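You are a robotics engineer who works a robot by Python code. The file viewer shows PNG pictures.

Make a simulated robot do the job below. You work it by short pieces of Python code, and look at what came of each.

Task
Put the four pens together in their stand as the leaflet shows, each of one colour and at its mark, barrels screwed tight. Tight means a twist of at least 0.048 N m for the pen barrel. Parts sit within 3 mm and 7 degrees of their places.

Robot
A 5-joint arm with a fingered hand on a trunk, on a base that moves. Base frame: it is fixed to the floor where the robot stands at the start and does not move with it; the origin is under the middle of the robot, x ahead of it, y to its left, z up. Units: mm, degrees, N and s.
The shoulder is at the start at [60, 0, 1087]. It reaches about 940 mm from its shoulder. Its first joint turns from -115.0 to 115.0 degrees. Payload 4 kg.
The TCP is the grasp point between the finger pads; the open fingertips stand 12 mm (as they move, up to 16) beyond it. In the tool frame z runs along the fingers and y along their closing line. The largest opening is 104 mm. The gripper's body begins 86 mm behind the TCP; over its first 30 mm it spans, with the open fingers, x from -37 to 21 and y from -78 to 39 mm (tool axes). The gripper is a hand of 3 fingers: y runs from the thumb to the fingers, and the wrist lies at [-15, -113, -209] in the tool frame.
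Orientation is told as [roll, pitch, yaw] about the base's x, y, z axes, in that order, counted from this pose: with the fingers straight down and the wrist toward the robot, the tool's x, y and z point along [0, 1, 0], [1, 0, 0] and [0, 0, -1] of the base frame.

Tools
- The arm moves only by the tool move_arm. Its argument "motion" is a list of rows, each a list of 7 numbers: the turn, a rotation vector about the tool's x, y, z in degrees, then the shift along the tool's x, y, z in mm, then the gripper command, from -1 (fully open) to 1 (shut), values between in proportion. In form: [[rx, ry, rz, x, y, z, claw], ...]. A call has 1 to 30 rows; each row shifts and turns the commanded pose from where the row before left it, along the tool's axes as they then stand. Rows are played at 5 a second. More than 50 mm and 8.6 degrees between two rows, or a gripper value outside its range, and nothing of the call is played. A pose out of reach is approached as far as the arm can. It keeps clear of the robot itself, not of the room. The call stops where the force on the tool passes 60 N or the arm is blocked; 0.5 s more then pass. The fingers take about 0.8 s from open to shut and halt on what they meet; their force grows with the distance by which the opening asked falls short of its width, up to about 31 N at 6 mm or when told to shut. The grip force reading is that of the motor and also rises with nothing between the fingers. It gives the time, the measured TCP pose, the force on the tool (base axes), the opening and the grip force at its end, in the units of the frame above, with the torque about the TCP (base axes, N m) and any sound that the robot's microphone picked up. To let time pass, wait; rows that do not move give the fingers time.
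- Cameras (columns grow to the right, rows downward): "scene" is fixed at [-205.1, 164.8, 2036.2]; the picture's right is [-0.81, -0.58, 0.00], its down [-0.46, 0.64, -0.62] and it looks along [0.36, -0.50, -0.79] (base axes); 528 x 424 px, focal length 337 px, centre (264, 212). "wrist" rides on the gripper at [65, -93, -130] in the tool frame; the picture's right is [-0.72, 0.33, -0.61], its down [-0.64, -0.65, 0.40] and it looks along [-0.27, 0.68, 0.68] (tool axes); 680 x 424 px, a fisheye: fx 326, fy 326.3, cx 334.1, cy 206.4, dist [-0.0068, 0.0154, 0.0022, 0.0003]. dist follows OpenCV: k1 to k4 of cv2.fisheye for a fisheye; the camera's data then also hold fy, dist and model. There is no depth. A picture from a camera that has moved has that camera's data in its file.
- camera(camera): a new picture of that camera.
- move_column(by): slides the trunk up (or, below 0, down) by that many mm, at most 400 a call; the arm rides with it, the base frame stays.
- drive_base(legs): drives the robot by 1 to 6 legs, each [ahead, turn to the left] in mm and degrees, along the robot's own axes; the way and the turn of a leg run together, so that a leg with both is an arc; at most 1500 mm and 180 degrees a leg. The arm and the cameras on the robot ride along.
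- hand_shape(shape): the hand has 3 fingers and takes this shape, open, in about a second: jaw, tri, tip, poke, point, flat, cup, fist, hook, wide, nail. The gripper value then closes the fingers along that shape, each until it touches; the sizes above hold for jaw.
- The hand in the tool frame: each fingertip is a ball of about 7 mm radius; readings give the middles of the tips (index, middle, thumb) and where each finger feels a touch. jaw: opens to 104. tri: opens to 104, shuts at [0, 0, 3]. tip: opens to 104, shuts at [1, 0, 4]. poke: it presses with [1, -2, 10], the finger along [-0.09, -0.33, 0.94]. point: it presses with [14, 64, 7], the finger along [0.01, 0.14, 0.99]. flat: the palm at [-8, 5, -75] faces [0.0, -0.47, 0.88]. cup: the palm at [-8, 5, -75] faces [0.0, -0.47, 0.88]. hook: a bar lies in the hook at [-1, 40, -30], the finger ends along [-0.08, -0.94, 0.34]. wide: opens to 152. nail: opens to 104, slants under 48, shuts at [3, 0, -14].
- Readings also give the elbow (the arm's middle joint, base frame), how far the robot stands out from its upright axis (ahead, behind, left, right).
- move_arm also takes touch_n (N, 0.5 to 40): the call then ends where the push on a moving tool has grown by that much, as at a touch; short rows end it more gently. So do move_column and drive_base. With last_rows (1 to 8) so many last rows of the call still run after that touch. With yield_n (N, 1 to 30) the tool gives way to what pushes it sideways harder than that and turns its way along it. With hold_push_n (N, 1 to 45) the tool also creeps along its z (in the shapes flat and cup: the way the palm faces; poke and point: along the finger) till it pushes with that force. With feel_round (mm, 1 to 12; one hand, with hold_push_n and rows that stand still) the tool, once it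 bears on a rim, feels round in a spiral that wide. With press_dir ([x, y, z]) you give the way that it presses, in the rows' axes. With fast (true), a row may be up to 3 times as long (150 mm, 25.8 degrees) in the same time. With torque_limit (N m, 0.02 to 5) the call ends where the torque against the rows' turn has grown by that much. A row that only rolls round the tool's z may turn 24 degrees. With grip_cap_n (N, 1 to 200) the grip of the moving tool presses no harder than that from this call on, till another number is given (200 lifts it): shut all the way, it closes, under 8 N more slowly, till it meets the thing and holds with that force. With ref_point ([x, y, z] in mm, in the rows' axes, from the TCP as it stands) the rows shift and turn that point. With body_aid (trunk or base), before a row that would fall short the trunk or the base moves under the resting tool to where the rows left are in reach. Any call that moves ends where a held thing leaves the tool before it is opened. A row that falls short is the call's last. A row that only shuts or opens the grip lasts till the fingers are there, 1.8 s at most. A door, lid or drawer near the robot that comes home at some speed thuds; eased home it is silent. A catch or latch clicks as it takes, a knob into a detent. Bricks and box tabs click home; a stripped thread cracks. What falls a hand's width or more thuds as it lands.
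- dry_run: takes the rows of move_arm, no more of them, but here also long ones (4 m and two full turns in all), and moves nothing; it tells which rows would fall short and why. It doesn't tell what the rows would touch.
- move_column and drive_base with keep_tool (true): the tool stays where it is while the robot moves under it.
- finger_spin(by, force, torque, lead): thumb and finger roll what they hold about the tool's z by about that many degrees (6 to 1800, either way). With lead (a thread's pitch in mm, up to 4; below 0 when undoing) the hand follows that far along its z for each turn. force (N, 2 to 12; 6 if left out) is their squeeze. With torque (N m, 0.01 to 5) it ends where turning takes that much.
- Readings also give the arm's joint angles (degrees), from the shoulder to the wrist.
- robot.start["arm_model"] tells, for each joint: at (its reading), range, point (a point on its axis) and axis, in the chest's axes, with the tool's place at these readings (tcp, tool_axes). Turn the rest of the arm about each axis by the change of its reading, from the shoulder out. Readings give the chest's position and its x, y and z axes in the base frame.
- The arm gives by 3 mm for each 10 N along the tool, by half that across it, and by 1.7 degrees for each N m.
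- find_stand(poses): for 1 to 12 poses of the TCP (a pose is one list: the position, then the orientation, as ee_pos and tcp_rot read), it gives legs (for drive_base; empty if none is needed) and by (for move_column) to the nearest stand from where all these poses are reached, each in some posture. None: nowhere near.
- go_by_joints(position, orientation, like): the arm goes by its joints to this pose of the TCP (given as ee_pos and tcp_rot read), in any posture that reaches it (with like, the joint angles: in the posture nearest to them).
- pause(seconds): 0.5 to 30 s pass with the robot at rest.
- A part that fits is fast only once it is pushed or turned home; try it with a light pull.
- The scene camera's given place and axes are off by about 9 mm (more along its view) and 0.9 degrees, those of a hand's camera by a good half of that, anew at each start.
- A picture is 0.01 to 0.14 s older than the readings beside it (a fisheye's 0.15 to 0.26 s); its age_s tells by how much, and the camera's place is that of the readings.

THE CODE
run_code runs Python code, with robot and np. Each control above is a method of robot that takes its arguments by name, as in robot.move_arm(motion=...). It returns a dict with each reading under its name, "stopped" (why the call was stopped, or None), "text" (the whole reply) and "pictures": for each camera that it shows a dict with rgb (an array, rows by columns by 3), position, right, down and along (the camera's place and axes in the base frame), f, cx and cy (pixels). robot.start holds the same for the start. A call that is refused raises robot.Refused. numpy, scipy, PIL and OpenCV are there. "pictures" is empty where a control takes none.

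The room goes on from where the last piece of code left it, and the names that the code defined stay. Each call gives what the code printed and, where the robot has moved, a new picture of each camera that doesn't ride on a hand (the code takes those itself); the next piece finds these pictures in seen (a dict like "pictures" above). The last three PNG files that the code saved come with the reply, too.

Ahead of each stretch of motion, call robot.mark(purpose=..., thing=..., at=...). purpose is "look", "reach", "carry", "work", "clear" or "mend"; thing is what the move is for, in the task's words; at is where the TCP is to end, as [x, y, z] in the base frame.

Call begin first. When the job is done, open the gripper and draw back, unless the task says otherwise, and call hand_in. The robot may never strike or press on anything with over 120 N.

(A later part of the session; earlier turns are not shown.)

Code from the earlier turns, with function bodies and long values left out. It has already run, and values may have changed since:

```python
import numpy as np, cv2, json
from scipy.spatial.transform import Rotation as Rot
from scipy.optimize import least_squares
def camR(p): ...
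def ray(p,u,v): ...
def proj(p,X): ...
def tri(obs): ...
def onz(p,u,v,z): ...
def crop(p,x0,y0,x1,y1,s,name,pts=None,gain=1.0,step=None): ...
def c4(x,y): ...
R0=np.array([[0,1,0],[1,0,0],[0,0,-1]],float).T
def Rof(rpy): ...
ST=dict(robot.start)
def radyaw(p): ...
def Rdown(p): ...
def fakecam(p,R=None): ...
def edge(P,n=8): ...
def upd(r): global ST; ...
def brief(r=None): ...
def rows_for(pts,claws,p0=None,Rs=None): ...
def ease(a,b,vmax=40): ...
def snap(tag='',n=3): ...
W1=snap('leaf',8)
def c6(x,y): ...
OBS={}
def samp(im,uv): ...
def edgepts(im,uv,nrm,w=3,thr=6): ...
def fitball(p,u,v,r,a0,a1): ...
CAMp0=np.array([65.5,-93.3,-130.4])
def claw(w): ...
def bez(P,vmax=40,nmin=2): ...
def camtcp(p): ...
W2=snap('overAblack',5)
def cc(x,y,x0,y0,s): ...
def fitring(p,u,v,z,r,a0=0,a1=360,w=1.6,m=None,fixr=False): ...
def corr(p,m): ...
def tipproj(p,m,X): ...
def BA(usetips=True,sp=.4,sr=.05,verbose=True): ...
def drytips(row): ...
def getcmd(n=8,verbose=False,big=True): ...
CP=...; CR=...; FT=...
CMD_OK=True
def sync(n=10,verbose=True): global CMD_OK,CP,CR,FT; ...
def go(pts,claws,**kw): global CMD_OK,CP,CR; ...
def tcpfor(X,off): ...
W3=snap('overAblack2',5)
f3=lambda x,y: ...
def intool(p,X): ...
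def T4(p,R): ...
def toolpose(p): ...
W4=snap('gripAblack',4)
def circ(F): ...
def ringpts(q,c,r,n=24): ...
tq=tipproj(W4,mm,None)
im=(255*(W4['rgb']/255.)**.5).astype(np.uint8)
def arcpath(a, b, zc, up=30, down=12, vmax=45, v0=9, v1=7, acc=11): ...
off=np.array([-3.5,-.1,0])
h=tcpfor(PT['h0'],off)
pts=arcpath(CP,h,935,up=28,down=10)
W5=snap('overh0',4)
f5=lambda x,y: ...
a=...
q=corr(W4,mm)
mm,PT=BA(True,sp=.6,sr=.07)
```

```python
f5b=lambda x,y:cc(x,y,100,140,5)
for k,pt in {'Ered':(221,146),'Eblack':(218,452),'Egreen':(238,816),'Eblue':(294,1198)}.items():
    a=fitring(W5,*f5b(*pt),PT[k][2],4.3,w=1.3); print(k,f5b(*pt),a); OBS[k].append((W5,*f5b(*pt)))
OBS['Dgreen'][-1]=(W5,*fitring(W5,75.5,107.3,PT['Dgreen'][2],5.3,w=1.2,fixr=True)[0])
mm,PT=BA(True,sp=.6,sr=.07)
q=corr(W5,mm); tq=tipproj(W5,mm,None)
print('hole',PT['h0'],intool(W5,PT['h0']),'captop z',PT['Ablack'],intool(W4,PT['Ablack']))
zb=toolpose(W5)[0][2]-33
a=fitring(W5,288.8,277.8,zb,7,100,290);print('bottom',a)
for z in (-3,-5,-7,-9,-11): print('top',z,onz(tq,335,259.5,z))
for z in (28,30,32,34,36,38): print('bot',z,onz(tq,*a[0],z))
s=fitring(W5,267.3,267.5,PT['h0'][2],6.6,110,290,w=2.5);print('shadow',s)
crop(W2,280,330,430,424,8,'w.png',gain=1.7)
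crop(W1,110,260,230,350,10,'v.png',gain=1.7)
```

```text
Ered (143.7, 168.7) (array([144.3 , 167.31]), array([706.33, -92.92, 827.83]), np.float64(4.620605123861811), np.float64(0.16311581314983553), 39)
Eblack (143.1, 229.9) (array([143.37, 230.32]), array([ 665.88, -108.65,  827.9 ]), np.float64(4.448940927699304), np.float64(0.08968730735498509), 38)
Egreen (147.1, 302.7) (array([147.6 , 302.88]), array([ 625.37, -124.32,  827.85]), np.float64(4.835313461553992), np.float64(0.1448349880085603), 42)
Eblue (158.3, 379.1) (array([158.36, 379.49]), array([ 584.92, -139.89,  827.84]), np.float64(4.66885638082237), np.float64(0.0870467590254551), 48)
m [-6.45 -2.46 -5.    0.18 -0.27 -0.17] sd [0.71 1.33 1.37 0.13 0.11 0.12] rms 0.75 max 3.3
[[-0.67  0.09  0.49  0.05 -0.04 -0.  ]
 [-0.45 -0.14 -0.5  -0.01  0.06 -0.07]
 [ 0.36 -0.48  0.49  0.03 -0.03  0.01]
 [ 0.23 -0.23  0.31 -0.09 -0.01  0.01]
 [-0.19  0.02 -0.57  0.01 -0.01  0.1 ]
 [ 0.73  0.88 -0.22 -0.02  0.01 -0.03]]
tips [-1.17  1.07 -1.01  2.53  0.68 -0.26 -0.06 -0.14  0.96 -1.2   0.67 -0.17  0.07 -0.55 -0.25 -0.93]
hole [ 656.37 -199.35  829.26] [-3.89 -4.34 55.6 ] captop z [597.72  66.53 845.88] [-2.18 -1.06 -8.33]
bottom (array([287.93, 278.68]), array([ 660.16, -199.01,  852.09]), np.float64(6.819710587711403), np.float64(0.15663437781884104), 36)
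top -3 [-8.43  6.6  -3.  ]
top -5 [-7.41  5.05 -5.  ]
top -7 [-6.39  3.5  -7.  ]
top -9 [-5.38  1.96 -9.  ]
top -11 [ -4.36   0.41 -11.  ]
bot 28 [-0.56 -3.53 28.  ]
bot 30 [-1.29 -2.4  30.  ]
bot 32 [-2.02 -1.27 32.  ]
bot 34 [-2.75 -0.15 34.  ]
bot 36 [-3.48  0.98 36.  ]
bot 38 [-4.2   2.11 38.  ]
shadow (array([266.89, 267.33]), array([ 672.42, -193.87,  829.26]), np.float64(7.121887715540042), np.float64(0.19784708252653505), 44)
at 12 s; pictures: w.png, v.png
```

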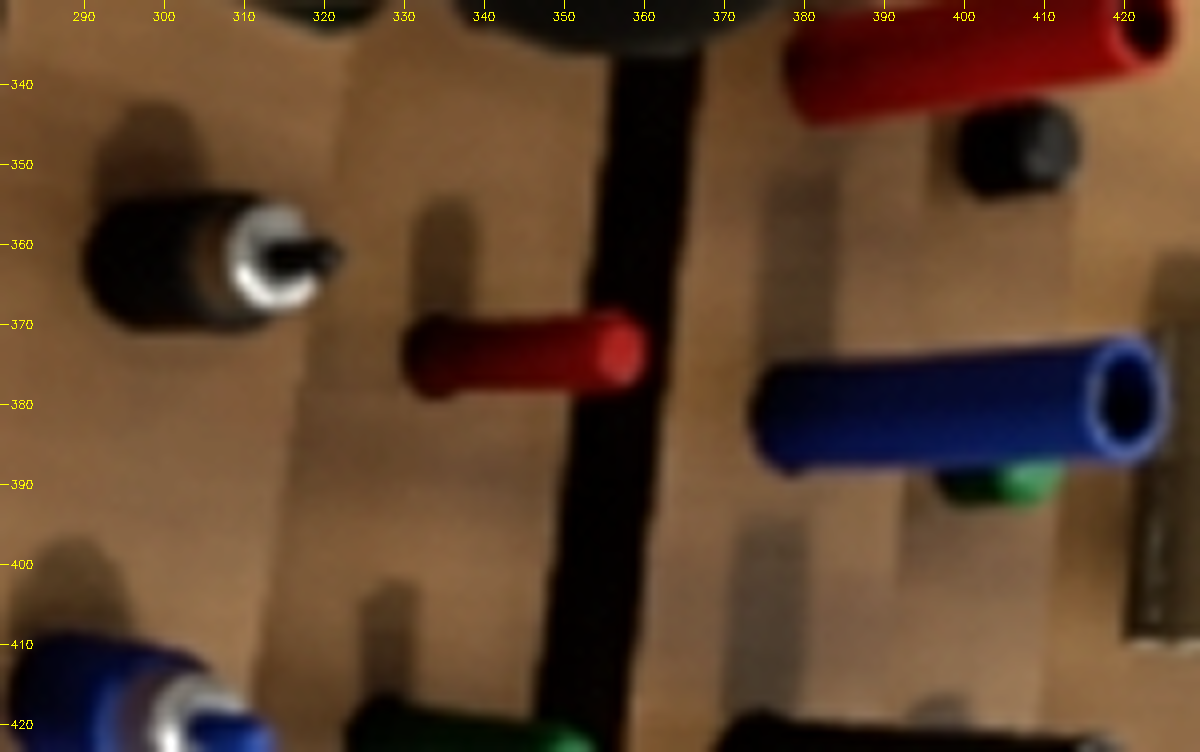

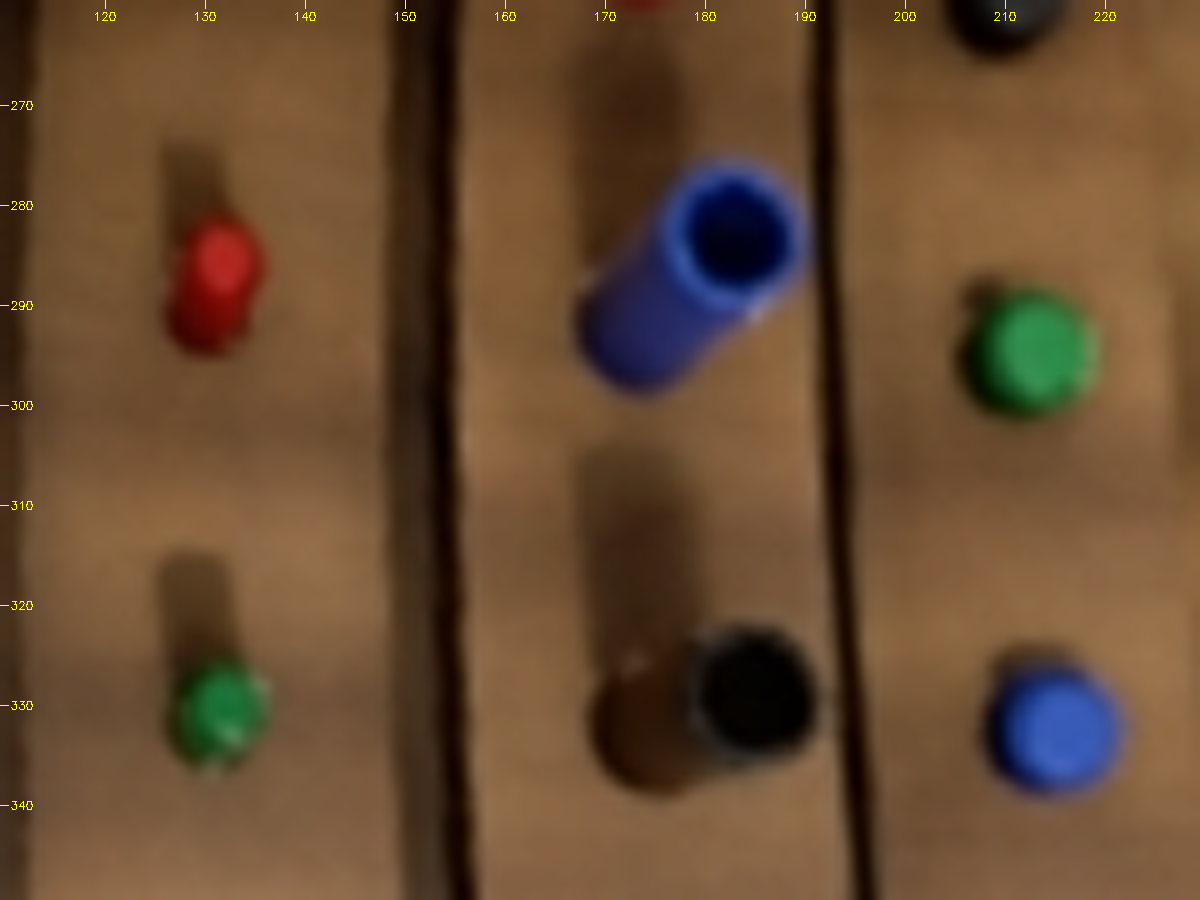

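```python
def zonaxis(p,uv,xy):
    o,d=ray(corr(p,mm),*uv); s=np.dot(np.array(xy[:2])-o[:2],d[:2])/np.dot(d[:2],d[:2]); X=o+s*d; return X[2],np.linalg.norm(X[:2]-xy[:2])
zD=zonaxis(W2,cc(790,414,280,330,8),PT['Dblue']); zC=zonaxis(W2,cc(438,357,280,330,8),PT['Cred']); zB=zonaxis(W2,cc(140,265,280,330,8),PT['Bblack']); zA=zonaxis(W3,cc(415,1058,200,170,6),PT['Agreen']); zE=zonaxis(W4,cc(1150,240,240,290,5),PT['Eblack'])
print(zA,zB,zC,zD,zE)
for k,p,uv,z in [('Dblack',W1,cc(636,503,110,260,10),zD[0]),('Dblue',W1,cc(627,90,110,260,10),zD[0]),('Cgreen',W1,cc(194,585,110,260,10),zC[0]),('Cred',W2,cc(447,236,280,330,8),zC[0]),('Dblue',W2,cc(800,215,280,330,8),zD[0]),('Dblack',W2,cc(768,565,280,330,8),zD[0])]:
    S=onz(corr(p,mm),*uv,z); d=PT[k]-S; print(k,d/d[2],d[2], PT[k]+d/d[2]*1700)
o,d=ray(corr(W5,mm),287.93,278.68); S=np.array([672.42,-193.87,829.26])
for l in ([-0.5,-0.2,1],[-0.55,-0.18,1],[-0.6,-0.2,1]):
    l=np.array(l); A=np.c_[d,-l]; s=np.linalg.lstsq(A,S-o,rcond=None)[0]; print(intool(W5,o+s[0]*d),intool(W5,S+s[1]*l))
```

```text
(np.float64(823.584170452062), np.float64(0.4458072049889491)) (np.float64(835.5796875962194), np.float64(0.15179900161430324)) (np.float64(822.6288111249598), np.float64(0.052020470617775864)) (np.float64(830.1231906207458), np.float64(0.47273657296630056)) (np.float64(819.0552157068058), np.float64(0.3751360682538072))
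Dblack [-0.44 -0.18  1.  ] 49.18075898290863 [-183.   -406.96 2579.3 ]
Dblue [-0.49 -0.21  1.  ] 49.044799611617464 [-225.41 -432.14 2579.17]
Cgreen [-0.44 -0.21  1.  ] 29.018124304022535 [-190.15 -404.62 2551.65]
Cred [-0.43 -0.2   1.  ] 28.977538719155064 [-134.41 -382.71 2551.61]
Dblue [-0.46 -0.21  1.  ] 49.044799611617464 [-177.92 -442.25 2579.17]
Dblack [-0.46 -0.2   1.  ] 49.18075898290863 [-205.96 -433.18 2579.3 ]
[-2.   -1.29 31.97] [-1.86 -0.67 31.67]
[-1.79 -1.62 31.38] [-1.85 -2.   31.58]
[-2.1  -1.15 32.22] [-2.2  -2.34 32.86]
at 12 s; pictures: none, as the robot has not moved
```

```python
AM=robot.start['arm_model']; JI=[0,1,3,5,6]
def FK(q):
    R=np.eye(3);t=np.zeros(3)
    for j,qi in zip(JI,q):
        a=np.array(AM['axis'][j]);a=a/np.linalg.norm(a);c=np.array(AM['point'][j]);Rj=Rot.from_rotvec(a*np.radians(qi-AM['at'][j])).as_matrix()
        t=t+R@(c-Rj@c);R=R@Rj
    A=np.array(AM['tool_axes']).T;U,_,Vt=np.linalg.svd(A)
    return R@np.array(AM['tcp'])+t+np.array([0.5,0.5,ST['chest position'][2]]),R@U@Vt
def IKpose(X,ref=(0,0,0),ax=(0,0,1)):
    ref=np.array(ref,float);ax=np.array(ax,float);ax/=np.linalg.norm(ax)
    def res(q):
        p,R=FK(q); return np.r_[p+R@ref-X,300*(R@ax)[:2]]
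    q=least_squares(res,[ST['joint angles'][j] for j in JI]).x; p,R=FK(q)
    return np.array(X)-R@ref,R
def goP(poses,claws,quiet=False,**kw):
    global CP,CR,CMD_OK
    if not CMD_OK: sync(verbose=False)
    if np.isscalar(claws): claws=[claws]*len(poses)
    p,R=CP,CR;rows=[]
    for (q,Rn),c in zip(poses,claws):
        rows.append([*map(float,Rot.from_matrix(R.T@Rn).as_rotvec(degrees=True)),*map(float,R.T@(q-p)),float(c)]);p,R=np.array(q,float),Rn
    r=upd(robot.move_arm(motion=rows,**kw)); CP,CR=p,R
    if r['stopped'] or any(k in kw for k in ('hold_push_n','yield_n')): CMD_OK=False
    if not quiet: brief()
    return r
def blend(P0,P1,n,ref=(0,0,0),smooth=True):
    ref=np.array(ref,float);out=[];rv=Rot.from_matrix(P0[1].T@P1[1]).as_rotvec();a=P0[0]+P0[1]@ref;b=P1[0]+P1[1]@ref
    for s in np.linspace(0,1,n+1)[1:]:
        if smooth: s=3*s*s-2*s**3
        R=P0[1]@Rot.from_rotvec(rv*s).as_matrix(); out.append((a+(b-a)*s-R@ref,R))
    return out
def rpy(R): return Rot.from_matrix(R@R0.T).as_euler('xyz',degrees=True)
P=IKpose(CP); print(P[0],rpy(P[1]),radyaw(CP))
ref=np.array([-1.8,-1.5,31.5]); ax=np.array([3.4,-3.3,40])
H0=CP+CR@intool(W5,PT['h0']); print(H0)
P1=IKpose(H0+[0,0,4],ref,ax); print(P1[0],rpy(P1[1]))
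r=goP(blend((CP,CR),P1,5,ref),1); print(ST['fingertips'],ST.get('touch'))
sync(); print(circ(FT))
W6=snap('overh0b',4); W6['cmd']=CP.copy(); q=corr(W6,mm)
crop((255*(W6['rgb']/255.)**.6).astype(np.uint8),235,225,355,330,10,'v.png',pts=np.vstack([ringpts(q,PT['h0'],7.4,12),proj(q,PT['stand_bl'])]))
```

```text
[ 661.27 -197.88  885.1 ] [  0.    -0.   -19.63] -19.624232005309945
[ 655.85 -200.1   829.5 ]
[ 655.85 -195.51  864.76] [ -4.86  -4.7  -13.36]
t 13.2 pos [656.7, -195.7, 863.7] rot [-4.8, -4.6, -13.4] F [0.8, -0.3, 0.5] T [0.0, -0.01, 0.0] w 4.9 ff 10.2 stop None
[[5.4, 3.2, 1.8], [-10.6, 9.4, 3.8], [0.2, -11.1, 2.0]] [[1.9, 2.8, 3.0], [-8.8, 6.7, 3.5], [-2.0, -4.7, 3.3]]
cmd [ 656.01 -195.46  864.62] [ -4.86  -4.71 -13.38] tips [  5.77   2.91   1.99 -11.02   8.98   4.11   0.15 -10.96   2.1 ] rms 0.25
[-5.06 -0.78 11.43]
at 13 s; pictures: scene, v.png
```

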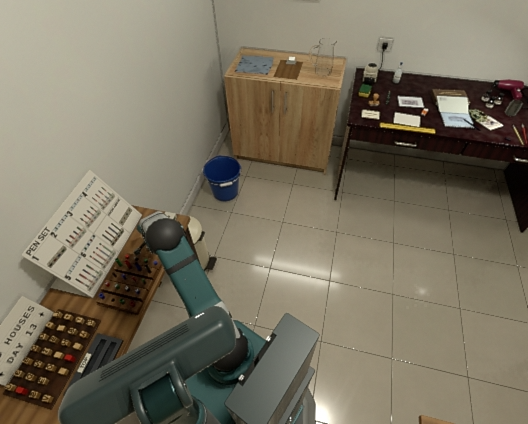

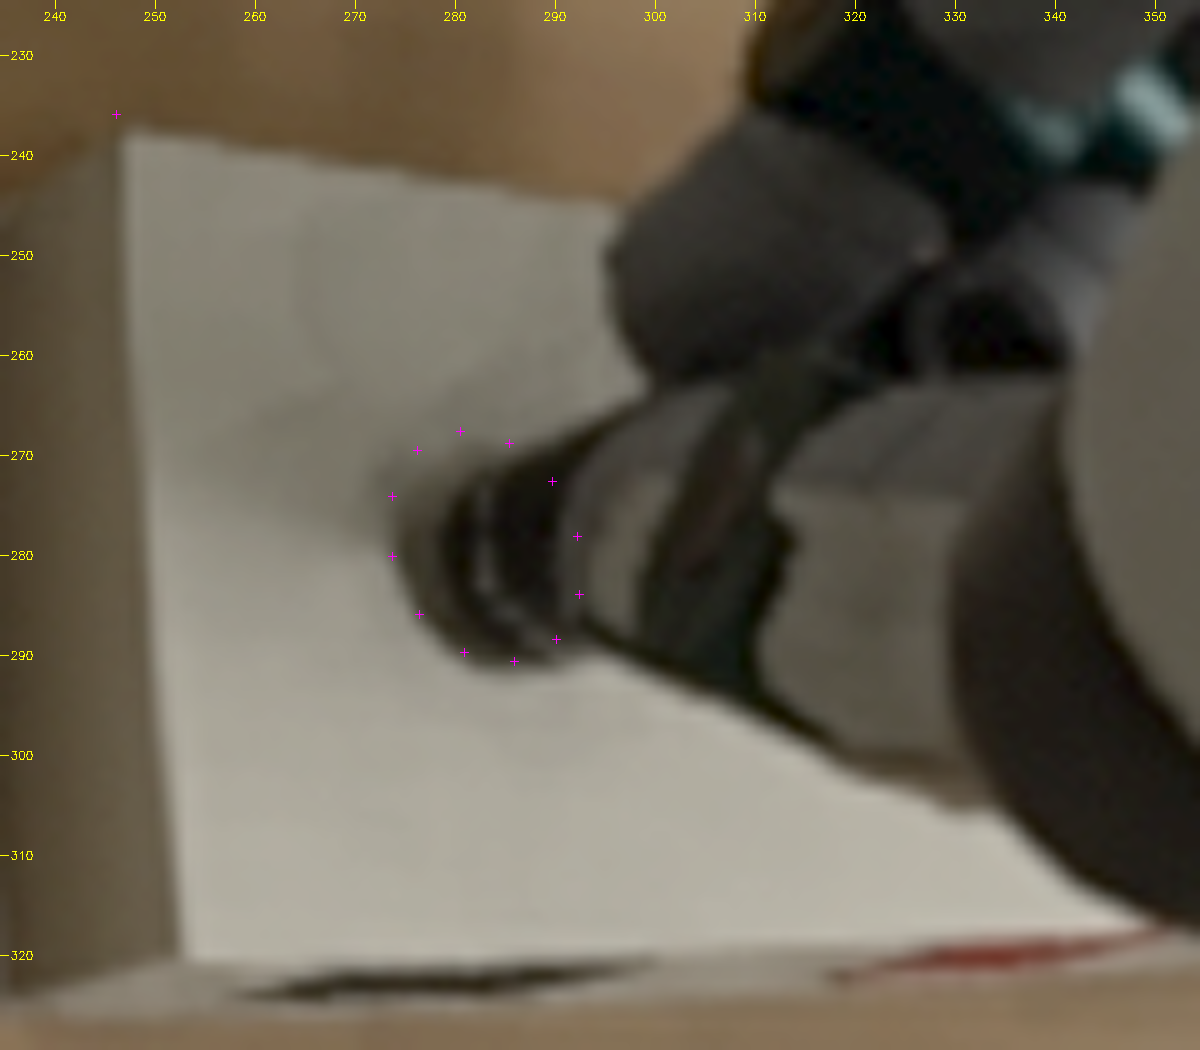

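```python
def vert(dz,step=4,dxy=(0,0)):
    n=max(1,int(np.ceil(abs(dz)/step))); return [(CP+np.array([dxy[0]*min(1,i),dxy[1]*min(1,i),dz*i/n]),CR) for i in range(1,n+1)]
robot.mark(purpose='work',thing='black cap',at=[float(CP[0]),float(CP[1]),float(CP[2]-25)])
r=goP(vert(-28,4),1,touch_n=6); print(r['text'])
sync()
W7=snap('inh0',4); W7['cmd']=CP.copy(); q=corr(W7,mm)
crop((255*(W7['rgb']/255.)**.6).astype(np.uint8),235,205,375,330,9,'v.png',pts=np.vstack([ringpts(q,PT['h0'],7.4,12),proj(q,PT['stand_bl'])]))
```

```text
t 15.4 pos [657.4, -195.0, 841.7] rot [-4.8, -4.6, -13.4] F [1.3, 1.5, 0.3] T [0.0, -0.01, 0.02] w 4.5 ff 14.5 stop stopped in row 7: the force on the tool changed by as much as was asked; the commanded pose now lies on the row's line, as far along as the tool got
time: 15.4
ee_pos: [657.4, -195.0, 841.7]
tcp_rot: [-4.8, -4.6, -13.4]
contact_force: [1.3, 1.5, 0.3]
torque: [0.0, -0.01, 0.02]
gripper_width: 4.5
finger_force: 14.5
shape: jaw
fingertips: [[6.0, 2.9, 3.1], [-10.9, 10.1, 4.1], [1.0, -9.6, 2.1]]
touch: [[1.4, 2.9, 4.0], [-7.4, 7.3, 3.5], [-1.4, -5.4, 2.7]]
joint angles: [19.1, 43.5, 0.0, 100.9, 0.0, -6.4, -7.1]
elbow: [309.4, -84.9, 1310.6]
joints allow a turn about the tool's z of: [0.0, 0.0]
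trunk travel left (down, up): [-600.0, 390.0]
robot x, y, heading: [-1.5, -1.8, 0.2]
stands out: [702.0, 286.0, 326.0, 326.0]
chest position: [0.6, 0.5, 1087.6]
chest axes: [[1.0, 0.0, -0.0001], [0.0, 1.0, -0.0001], [0.0001, 0.0001, 1.0]]
stopped in row 7: the force on the tool changed by as much as was asked; the commanded pose now lies on the row's line, as far along as the tool got
cmd [ 656.13 -195.76  840.84] [ -4.84  -4.7  -13.37] tips [  6.08   2.9    2.87 -11.02   9.94   3.89   1.03  -9.98   1.8 ] rms 0.29
at 15 s; pictures: scene, v.png
```

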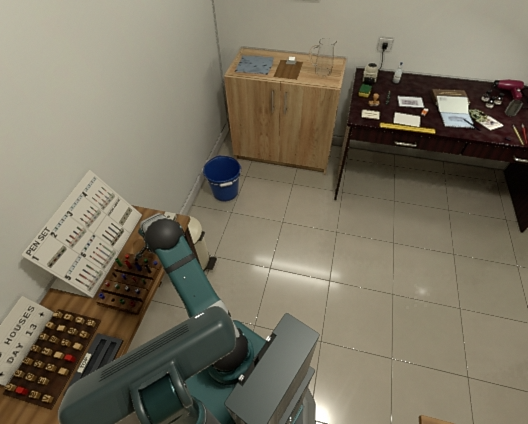

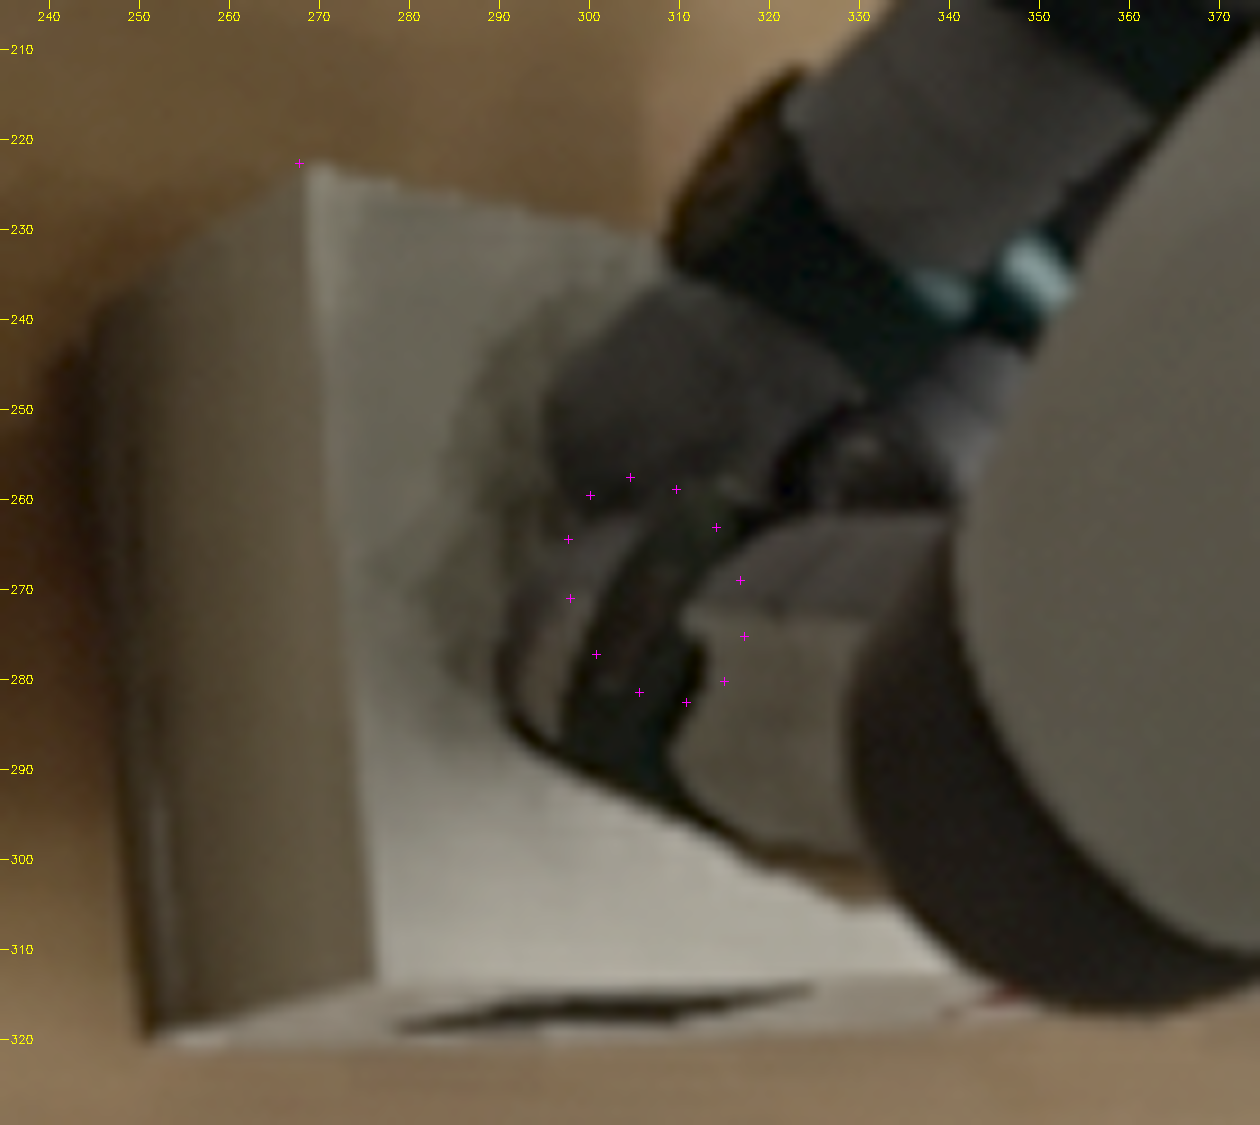

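```python
def show(r):
    t=r['text'].split('\n'); skip=('shape','joint','elbow','trunk','robot x','stands','chest','time','ee_pos','tcp_rot','contact_force:','torque:','gripper_w','finger_force')
    print('   ',' | '.join(l for l in t if not l.startswith(skip)))
dn=(CR.T@np.array([0,0,-1.])).tolist()
r=goP([(CP,CR)]*8,1,hold_push_n=12,press_dir=dn); show(r)
sync()
```

```text
t 17.5 pos [658.1, -194.8, 839.0] rot [-4.7, -4.7, -13.3] F [2.9, 1.9, 7.4] T [0.1, -0.02, -0.01] w 6.1 ff 14.6 stop None
    mean force: [-0.77, 1.0, 10.69] | fingertips: [[4.5, 1.0, 1.9], [-10.1, 9.8, 4.2], [1.0, -5.8, 0.7]] | touch: [[1.3, 0.8, 6.3], [-7.7, 7.6, 4.5], [-0.1, -5.9, 6.1]]
cmd [ 655.9  -195.68  834.04] [ -4.85  -4.71 -13.38] tips [ 4.95  0.97  2.09 -9.92  9.93  3.98 -0.03 -5.93  1.04] rms 0.25
at 17 s; pictures: scene
```

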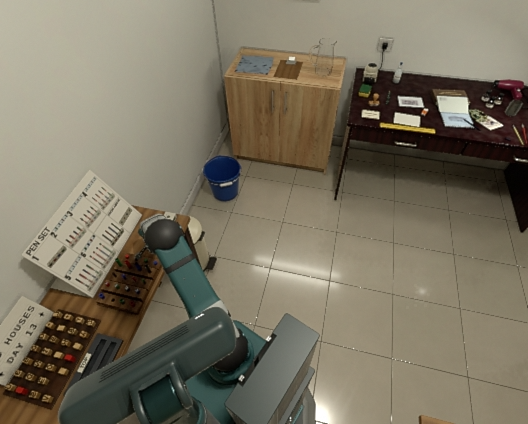

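```python
W8=snap('inh0b',4)
r=goP(vert(14,2),1,touch_n=13); show(r)
sync()
W9=snap('inh0c',4)
a=np.hstack([(255*(w['rgb'][205:330,255:375]/255.)**.5).astype(np.uint8) for w in (W8,W9)])
crop(a,0,0,240,125,6,'v.png')
```

```text
t 19.3 pos [657.5, -196.6, 846.9] rot [-5.0, -4.6, -13.4] F [2.2, 0.3, -1.7] T [-0.01, -0.02, -0.02] w 1.9 ff 15.6 stop None
    fingertips: [[6.4, -2.1, 2.2], [-11.2, 10.1, 6.4], [-0.4, -4.9, 1.3]] | touch: [-, [-8.3, 6.6, 4.5], [-0.2, -2.8, 2.0]]
cmd [ 656.04 -195.87  848.2 ] [ -4.85  -4.7  -13.39] tips [  5.87  -1.82   1.98 -12.02  10.13   5.95   0.17  -5.04   0.86] rms 0.24
at 19 s; pictures: scene, v.png
```

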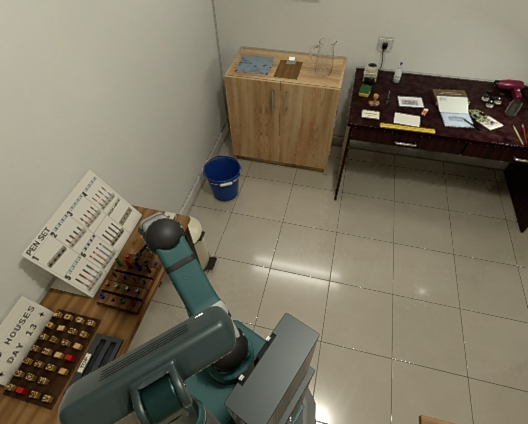

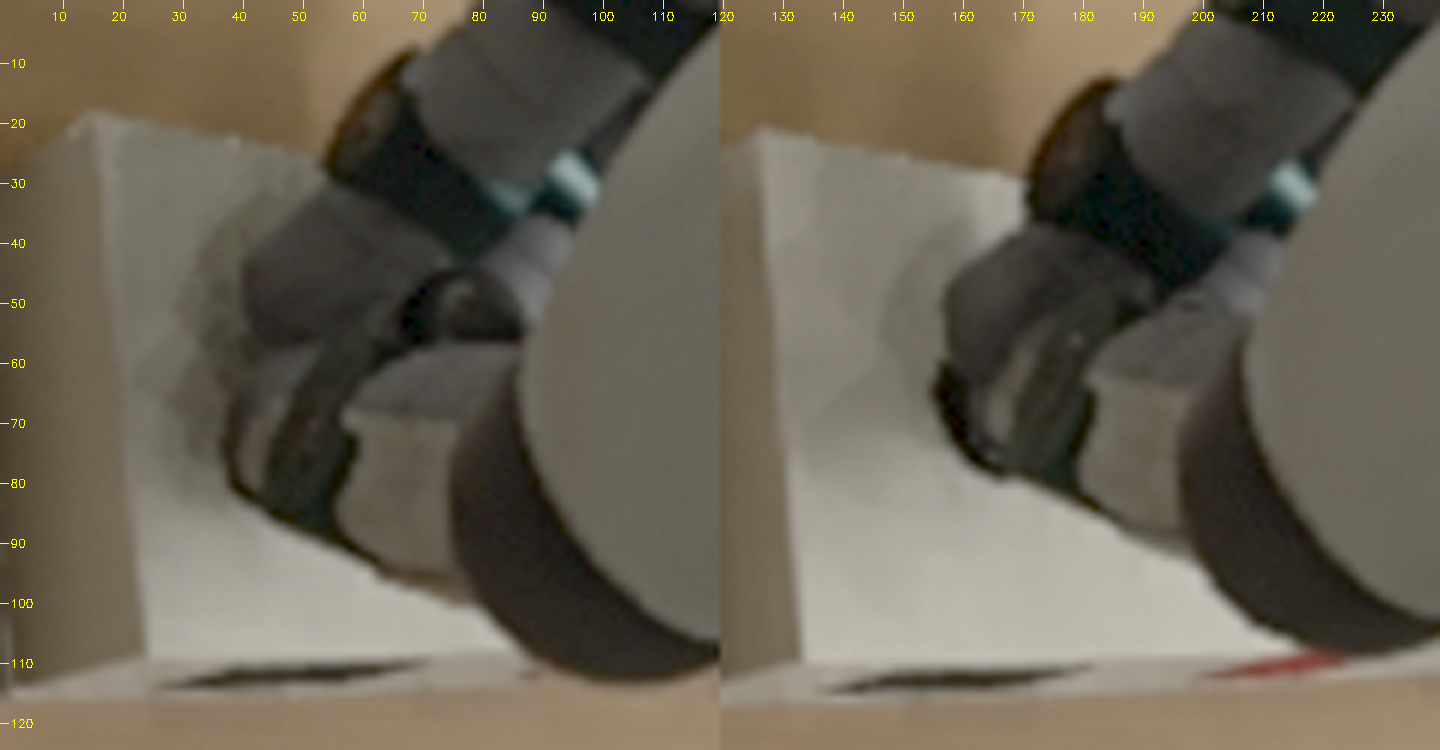

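```python
robot.mark(purpose='clear',thing='black cap',at=[650.,-190.,890.])
P0=(CP,CR); up=(CP+[0,0,14],CR); P1=IKpose(np.array([656,-196,890.]))
poses=[P0,P0]+blend(P0,up,2,smooth=False)+blend(up,P1,3)
r=goP(poses,[claw(30)]*len(poses)); show(r)
W10=snap('afterh0',4); W10['cmd']=CP.copy(); q=corr(W10,mm)
crop((255*(W10['rgb']/255.)**.6).astype(np.uint8),215,225,355,345,9,'v.png',pts=np.vstack([ringpts(q,PT['h0'],7.4,12),proj(q,PT['stand_bl']),proj(q,PT['h0']+[0,0,20])]))
```

```text
t 21.9 pos [656.0, -196.6, 889.9] rot [0.0, -0.2, -19.8] F [-0.9, 0.6, -0.1] T [0.01, 0.0, 0.02] w 30.7 ff 0.1 stop None
    fingertips: [[6.4, 22.3, 4.3], [-10.8, 22.0, 3.6], [-0.4, -22.6, 3.2]]
at 22 s; pictures: scene, v.png
```

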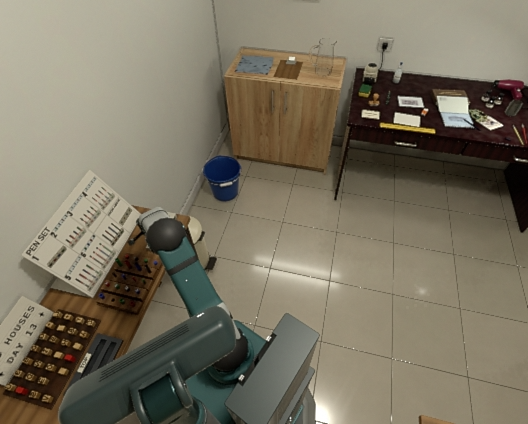

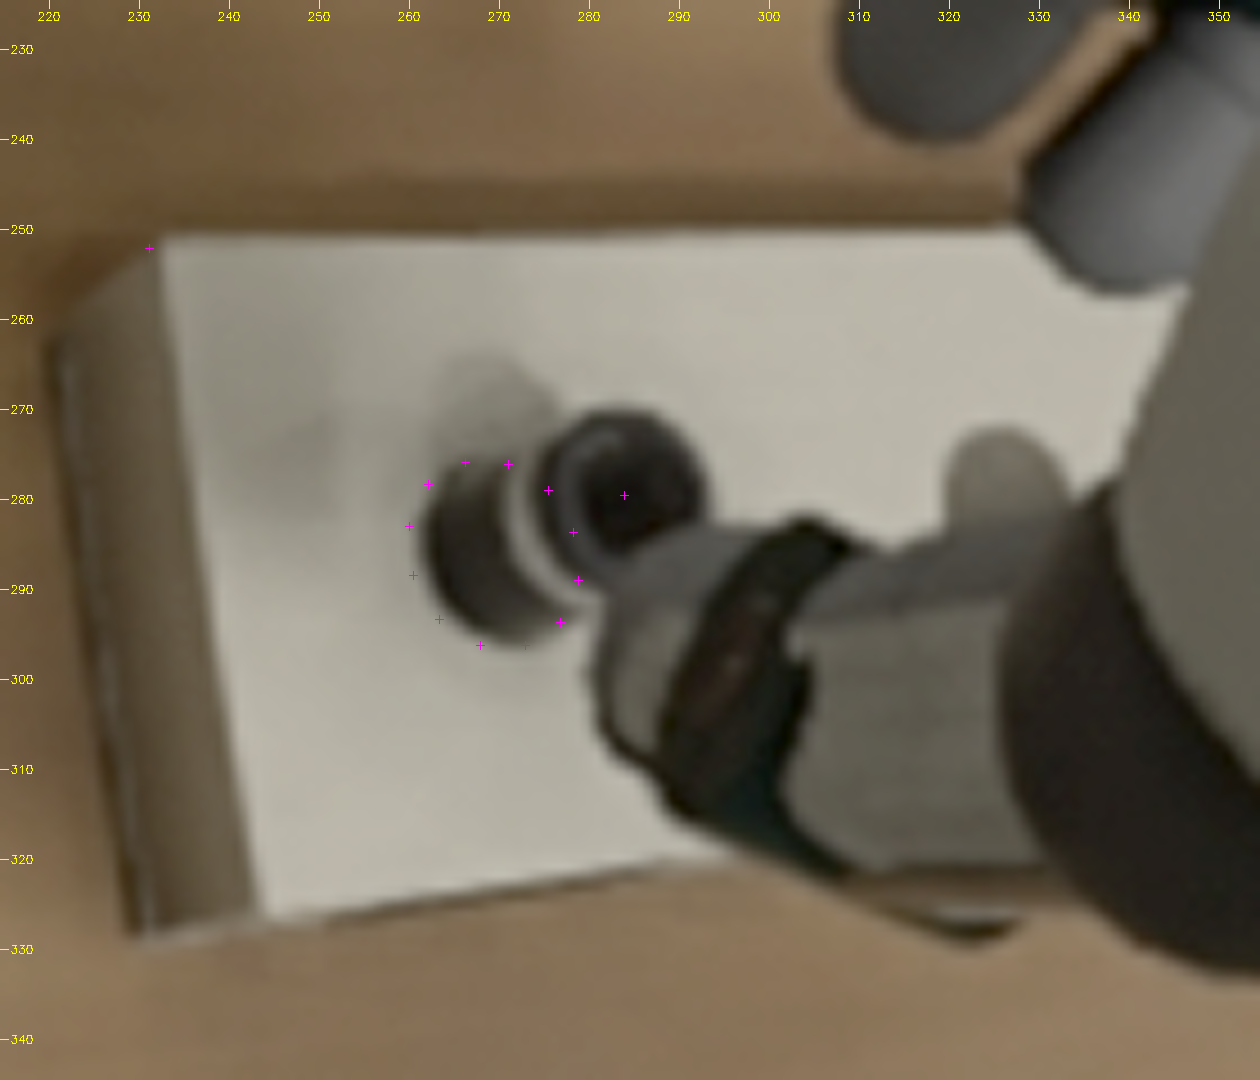

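```python
a=fitring(W10,284.3,279.8,848,7.0,190,420,w=1.5);print(a)
a=fitring(W10,270.6,285.6,829.3,7.3,100,250,w=1.5,fixr=True);print(a)
OBS['stand_bl']+=[(W10,*cc(160,236,215,225,9)),(W6,*cc(122,130,235,225,10))]; OBS['stand_fl']+=[(W10,*cc(262,918,215,225,9)),(W6,*cc(184,962,235,225,10))]
OBS['h1'].append((W10,*fitring(W10,326,281.5,829.3,7.4,-70,90,w=2,fixr=True)[0]))
robot.mark(purpose='reach',thing='red cap',at=[517.,36.,842.])
r=upd(robot.hand_shape(shape='tip')); brief(); show(r); CMD_OK=False
mm,PT=BA(True,sp=.6,sr=.07)
for k in ('Ared','Ablue','Agreen','h0','h1','h2','h3'): print(k,PT[k])
W11=snap('tipopen',3); W11['cmd']=CP.copy(); tq=tipproj(W11,mm,None)
crop(W11,200,100,520,424,4,'v.png',gain=1.5,pts=proj(tq,ST['fingertips']))
```

```text
(array([284.79, 279.56]), array([ 657.07, -200.65,  848.  ]), np.float64(6.7015050430650325), np.float64(0.2159035777347716), 37)
(array([270.75, 286.22]), array([ 656.53, -200.3 ,  829.3 ]), 7.3, np.float64(0.1479154862489267), 48)
t 22.8 pos [657.2, -195.5, 889.6] rot [-0.1, -0.1, -19.7] F [-1.6, -0.3, 0.0] T [0.02, 0.01, -0.03] w 96.0 ff 0.0 stop None
    fingertips: [[0.5, 56.9, 2.6], [-9.0, -5.3, -42.8], [0.8, -58.7, 1.9]]
m [-6.44 -2.16 -4.67  0.17 -0.29 -0.13] sd [0.63 1.22 1.28 0.12 0.1  0.1 ] rms 0.75 max 3.3
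[[-0.82  0.1   0.62  0.06 -0.04 -0.  ]
 [-0.47 -0.26 -0.36 -0.01  0.06 -0.08]
 [ 0.38 -0.55  0.49  0.03 -0.03  0.01]
 [ 0.25 -0.29  0.28 -0.09 -0.   -0.  ]
 [-0.2  -0.02 -0.61  0.01 -0.01  0.1 ]
 [ 0.73  0.58 -0.15 -0.02  0.   -0.03]
 [-0.3   0.02 -0.54 -0.01  0.01  0.03]
 [ 0.4   0.46  0.27  0.01 -0.01 -0.01]]
tips [-1.21  1.06 -1.01  2.55  0.64 -0.36 -0.06 -0.21  0.91 -1.2   0.67 -0.14  0.03 -0.54 -0.25 -0.9 ]
Ared [517.9   35.25 845.33]
Ablue [638.59  81.89 845.25]
Agreen [558.04  50.77 845.29]
h0 [ 656.62 -199.93  828.91]
h1 [ 674.33 -246.92  828.93]
h2 [ 692.72 -293.34  828.96]
h3 [ 710.91 -339.82  828.93]
at 23 s; pictures: scene, v.png
```

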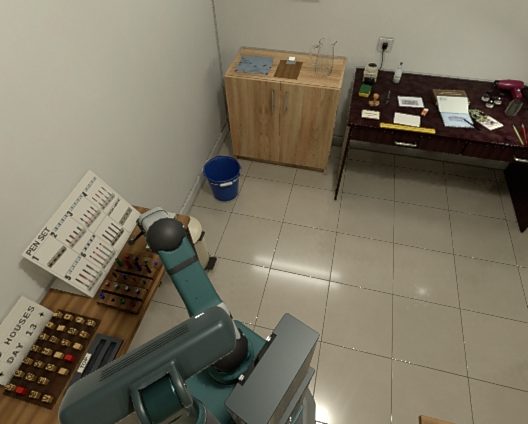

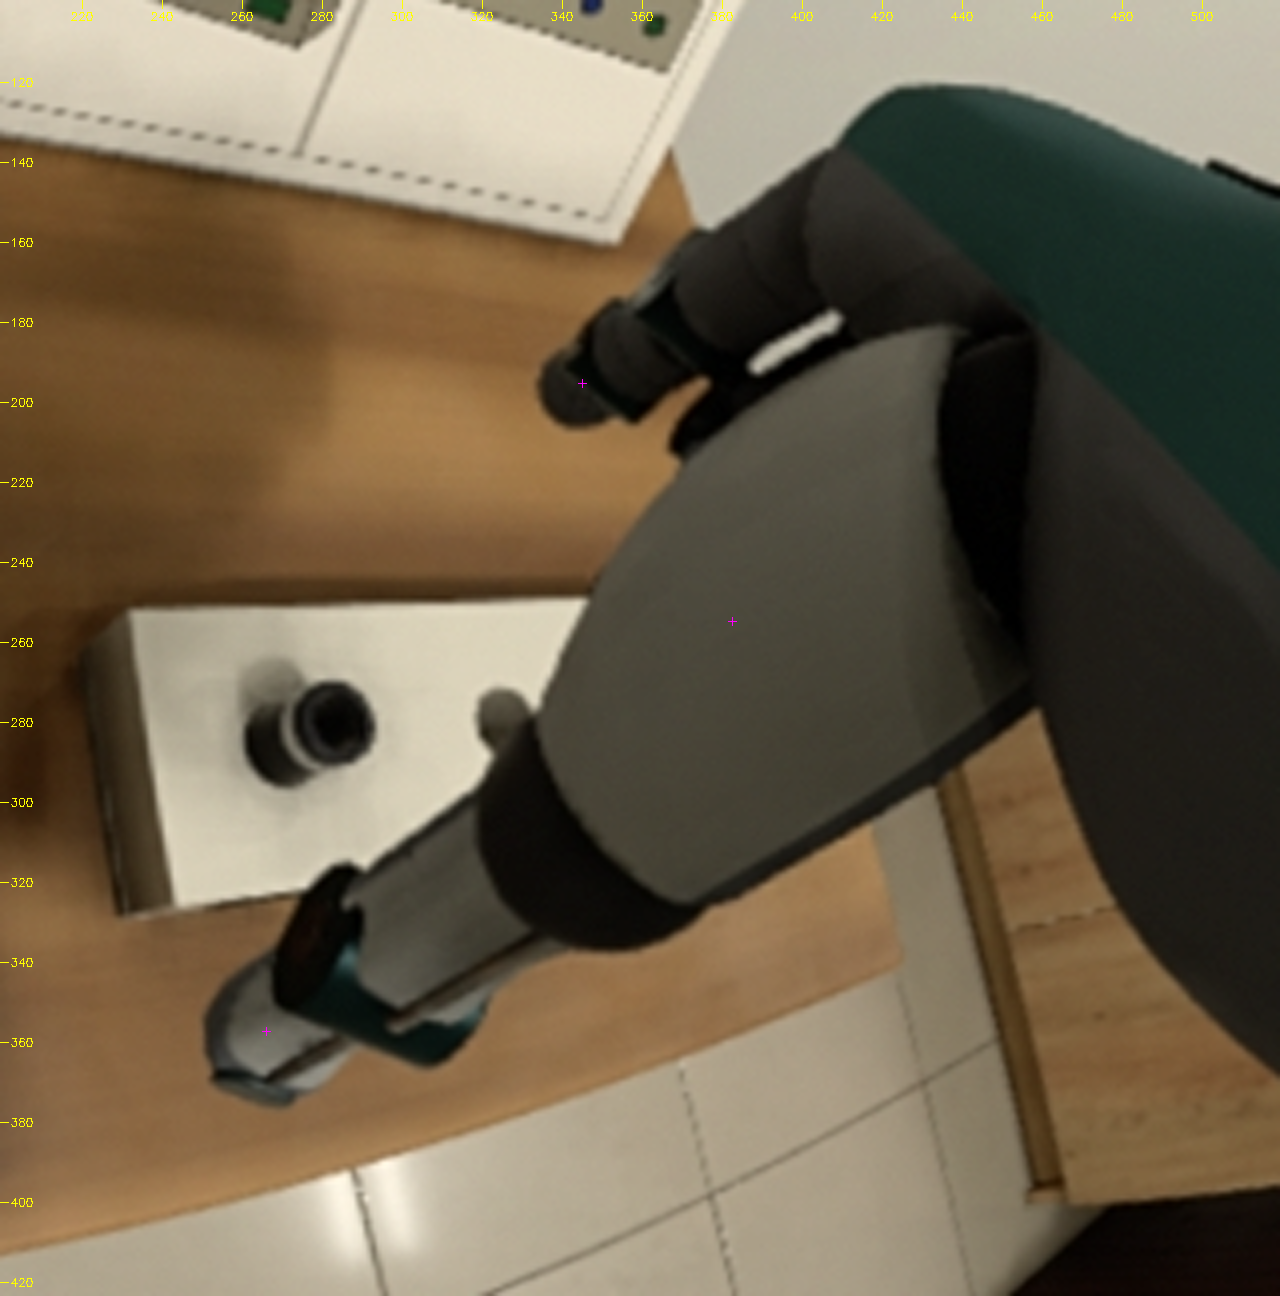

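```python
OFF=np.array([0.7,0,0])
g=tcpfor(PT['Ared'],OFF); g[2]=862
sync()
pts=arcpath(CP,g,915,up=3,down=10,v0=14)
r=go(pts,[claw(w) for w in np.interp(np.arange(len(pts)),[0,4],[80,30])]); show(r)
W12=snap('overAred',4); W12['cmd']=CP.copy(); q=corr(W12,mm); tq=tipproj(W12,mm,None)
a=fitring(W12,*proj(q,PT['Ared']),PT['Ared'][2],4.8,-170,30,w=2.5,fixr=True); print(a,PT['Ared'],intool(W12,a[1]))
crop(W12,230,170,400,340,7,'v.png',gain=1.6,pts=np.vstack([proj(tq,ST['fingertips']),proj(q,list(PT.values())),ringpts(q,a[1],4.8,12)]))
```

```text
cmd [ 656.06 -196.02  890.14] [ -0.01   0.02 -19.63] tips [ -0.03  57.03   2.89  -9.01  -5.11 -44.08  -0.07 -59.31   2.02] rms 0.28
t 25.5 pos [516.8, 34.2, 859.7] rot [0.0, 0.3, 2.5] F [-0.6, -0.2, -0.1] T [-0.03, 0.0, 0.01] w 31.7 ff 0.1 stop None
    fingertips: [[0.2, 22.3, 4.0], [-8.7, -4.1, -47.0], [0.5, -22.9, 3.5]]
(array([300.67, 269.74]), array([516.84,  34.33, 845.33]), 4.8, np.float64(0.6212908305801571), 40) [517.9   35.25 845.33] [-0.35 -0.66 15.54]
at 25 s; pictures: scene, v.png
```

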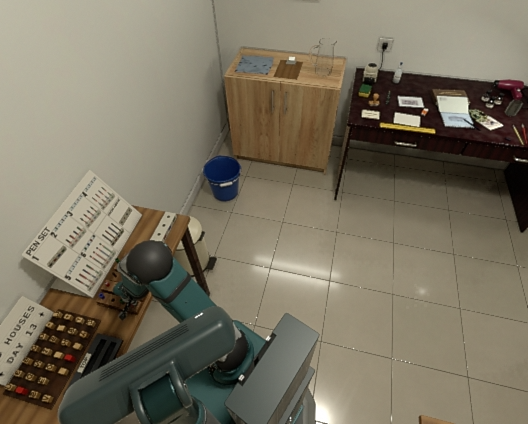

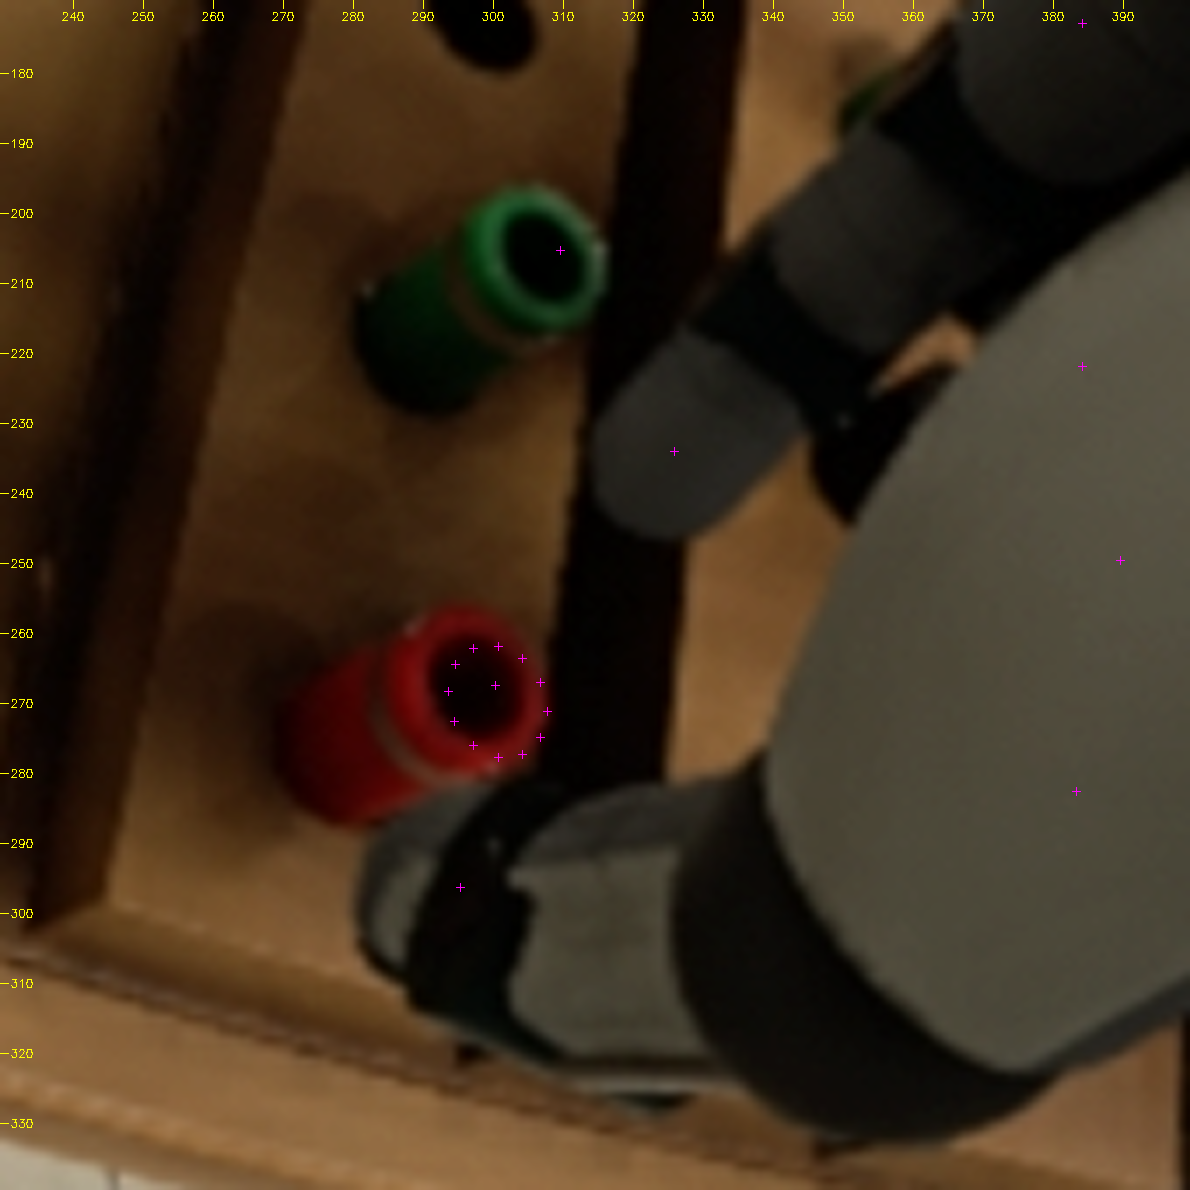

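```python
print(W12['age_s'],camtcp(W12),W12['position']-toolpose(W12)[1]@CAMp0,CP)
r=upd(robot.pause(seconds=0.5)); brief()
W13=snap('overAred',4); W13['cmd']=CP.copy(); q=corr(W13,mm); print(W13['position']-toolpose(W13)[1]@CAMp0)
def findring(p,X,r,a0=0,a1=360,span=2.5,sign=None):
    # coarse search for the ring, then an edge fit
    q=corr(p,mm); best=None; a=np.radians(np.linspace(a0,a1,36,endpoint=False)); d=np.c_[np.cos(a),np.sin(a),0*a]
    im=cv2.GaussianBlur(p['rgb'].astype(np.float32),(0,0),.6)
    for dx in np.arange(-span,span+.01,.25):
        for dy in np.arange(-span,span+.01,.25):
            c=np.array(X)+[dx,dy,0]; uv=proj(q,np.vstack([c+(r+.6)*d,c+(r-.6)*d])).astype(np.float32)
            v=cv2.remap(im,uv[:,0][None],uv[:,1][None],cv2.INTER_LINEAR)[0]; df=v[:36]-v[36:]
            s=np.sqrt(np.abs(df).sum(1)).sum() if sign is None else (np.sign(df.sum(1))*sign*np.sqrt(np.abs(df.sum(1)))).sum()
            if best is None or s>best[0]: best=(s,c)
    return fitring(p,*proj(q,best[1]),X[2],r,a0,a1,w=1.2,fixr=True)
for p in (W12,W13):
    for k in ('Ared','Agreen'):
        a=findring(p,PT[k],4.8,sign=1); print(k,a[0],a[1]-PT[k],a[3],intool(p,a[1]))
```

```text
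0.206 [517.53  34.72 860.87] [517.18  35.49 859.59] [517.93  34.55 862.  ]
t 26.0 pos [516.8, 34.4, 859.6] rot [0.1, 0.2, 2.5] F [0.1, 0.2, 0.1] T [-0.03, -0.01, 0.0] w 31.8 ff 0.1 stop None
[517.24  35.71 859.55]
Ared [297.7 268. ] [-1.47  1.17  0.  ] 0.15342889991572958 [ 1.75 -0.97 15.54]
Agreen [307.47 206.03] [-1.67  0.88  0.  ] 0.23933061047506712 [15.18 39.61 15.43]
Ared [301.84 266.55] [ 1.13 -0.46  0.  ] 0.14107413425865883 [-0.09  1.53 15.5 ]
Agreen [311.31 204.09] [ 1.89 -0.44  0.  ] 0.2206668378427643 [13.61 43.08 15.46]
at 26 s; pictures: scene
```

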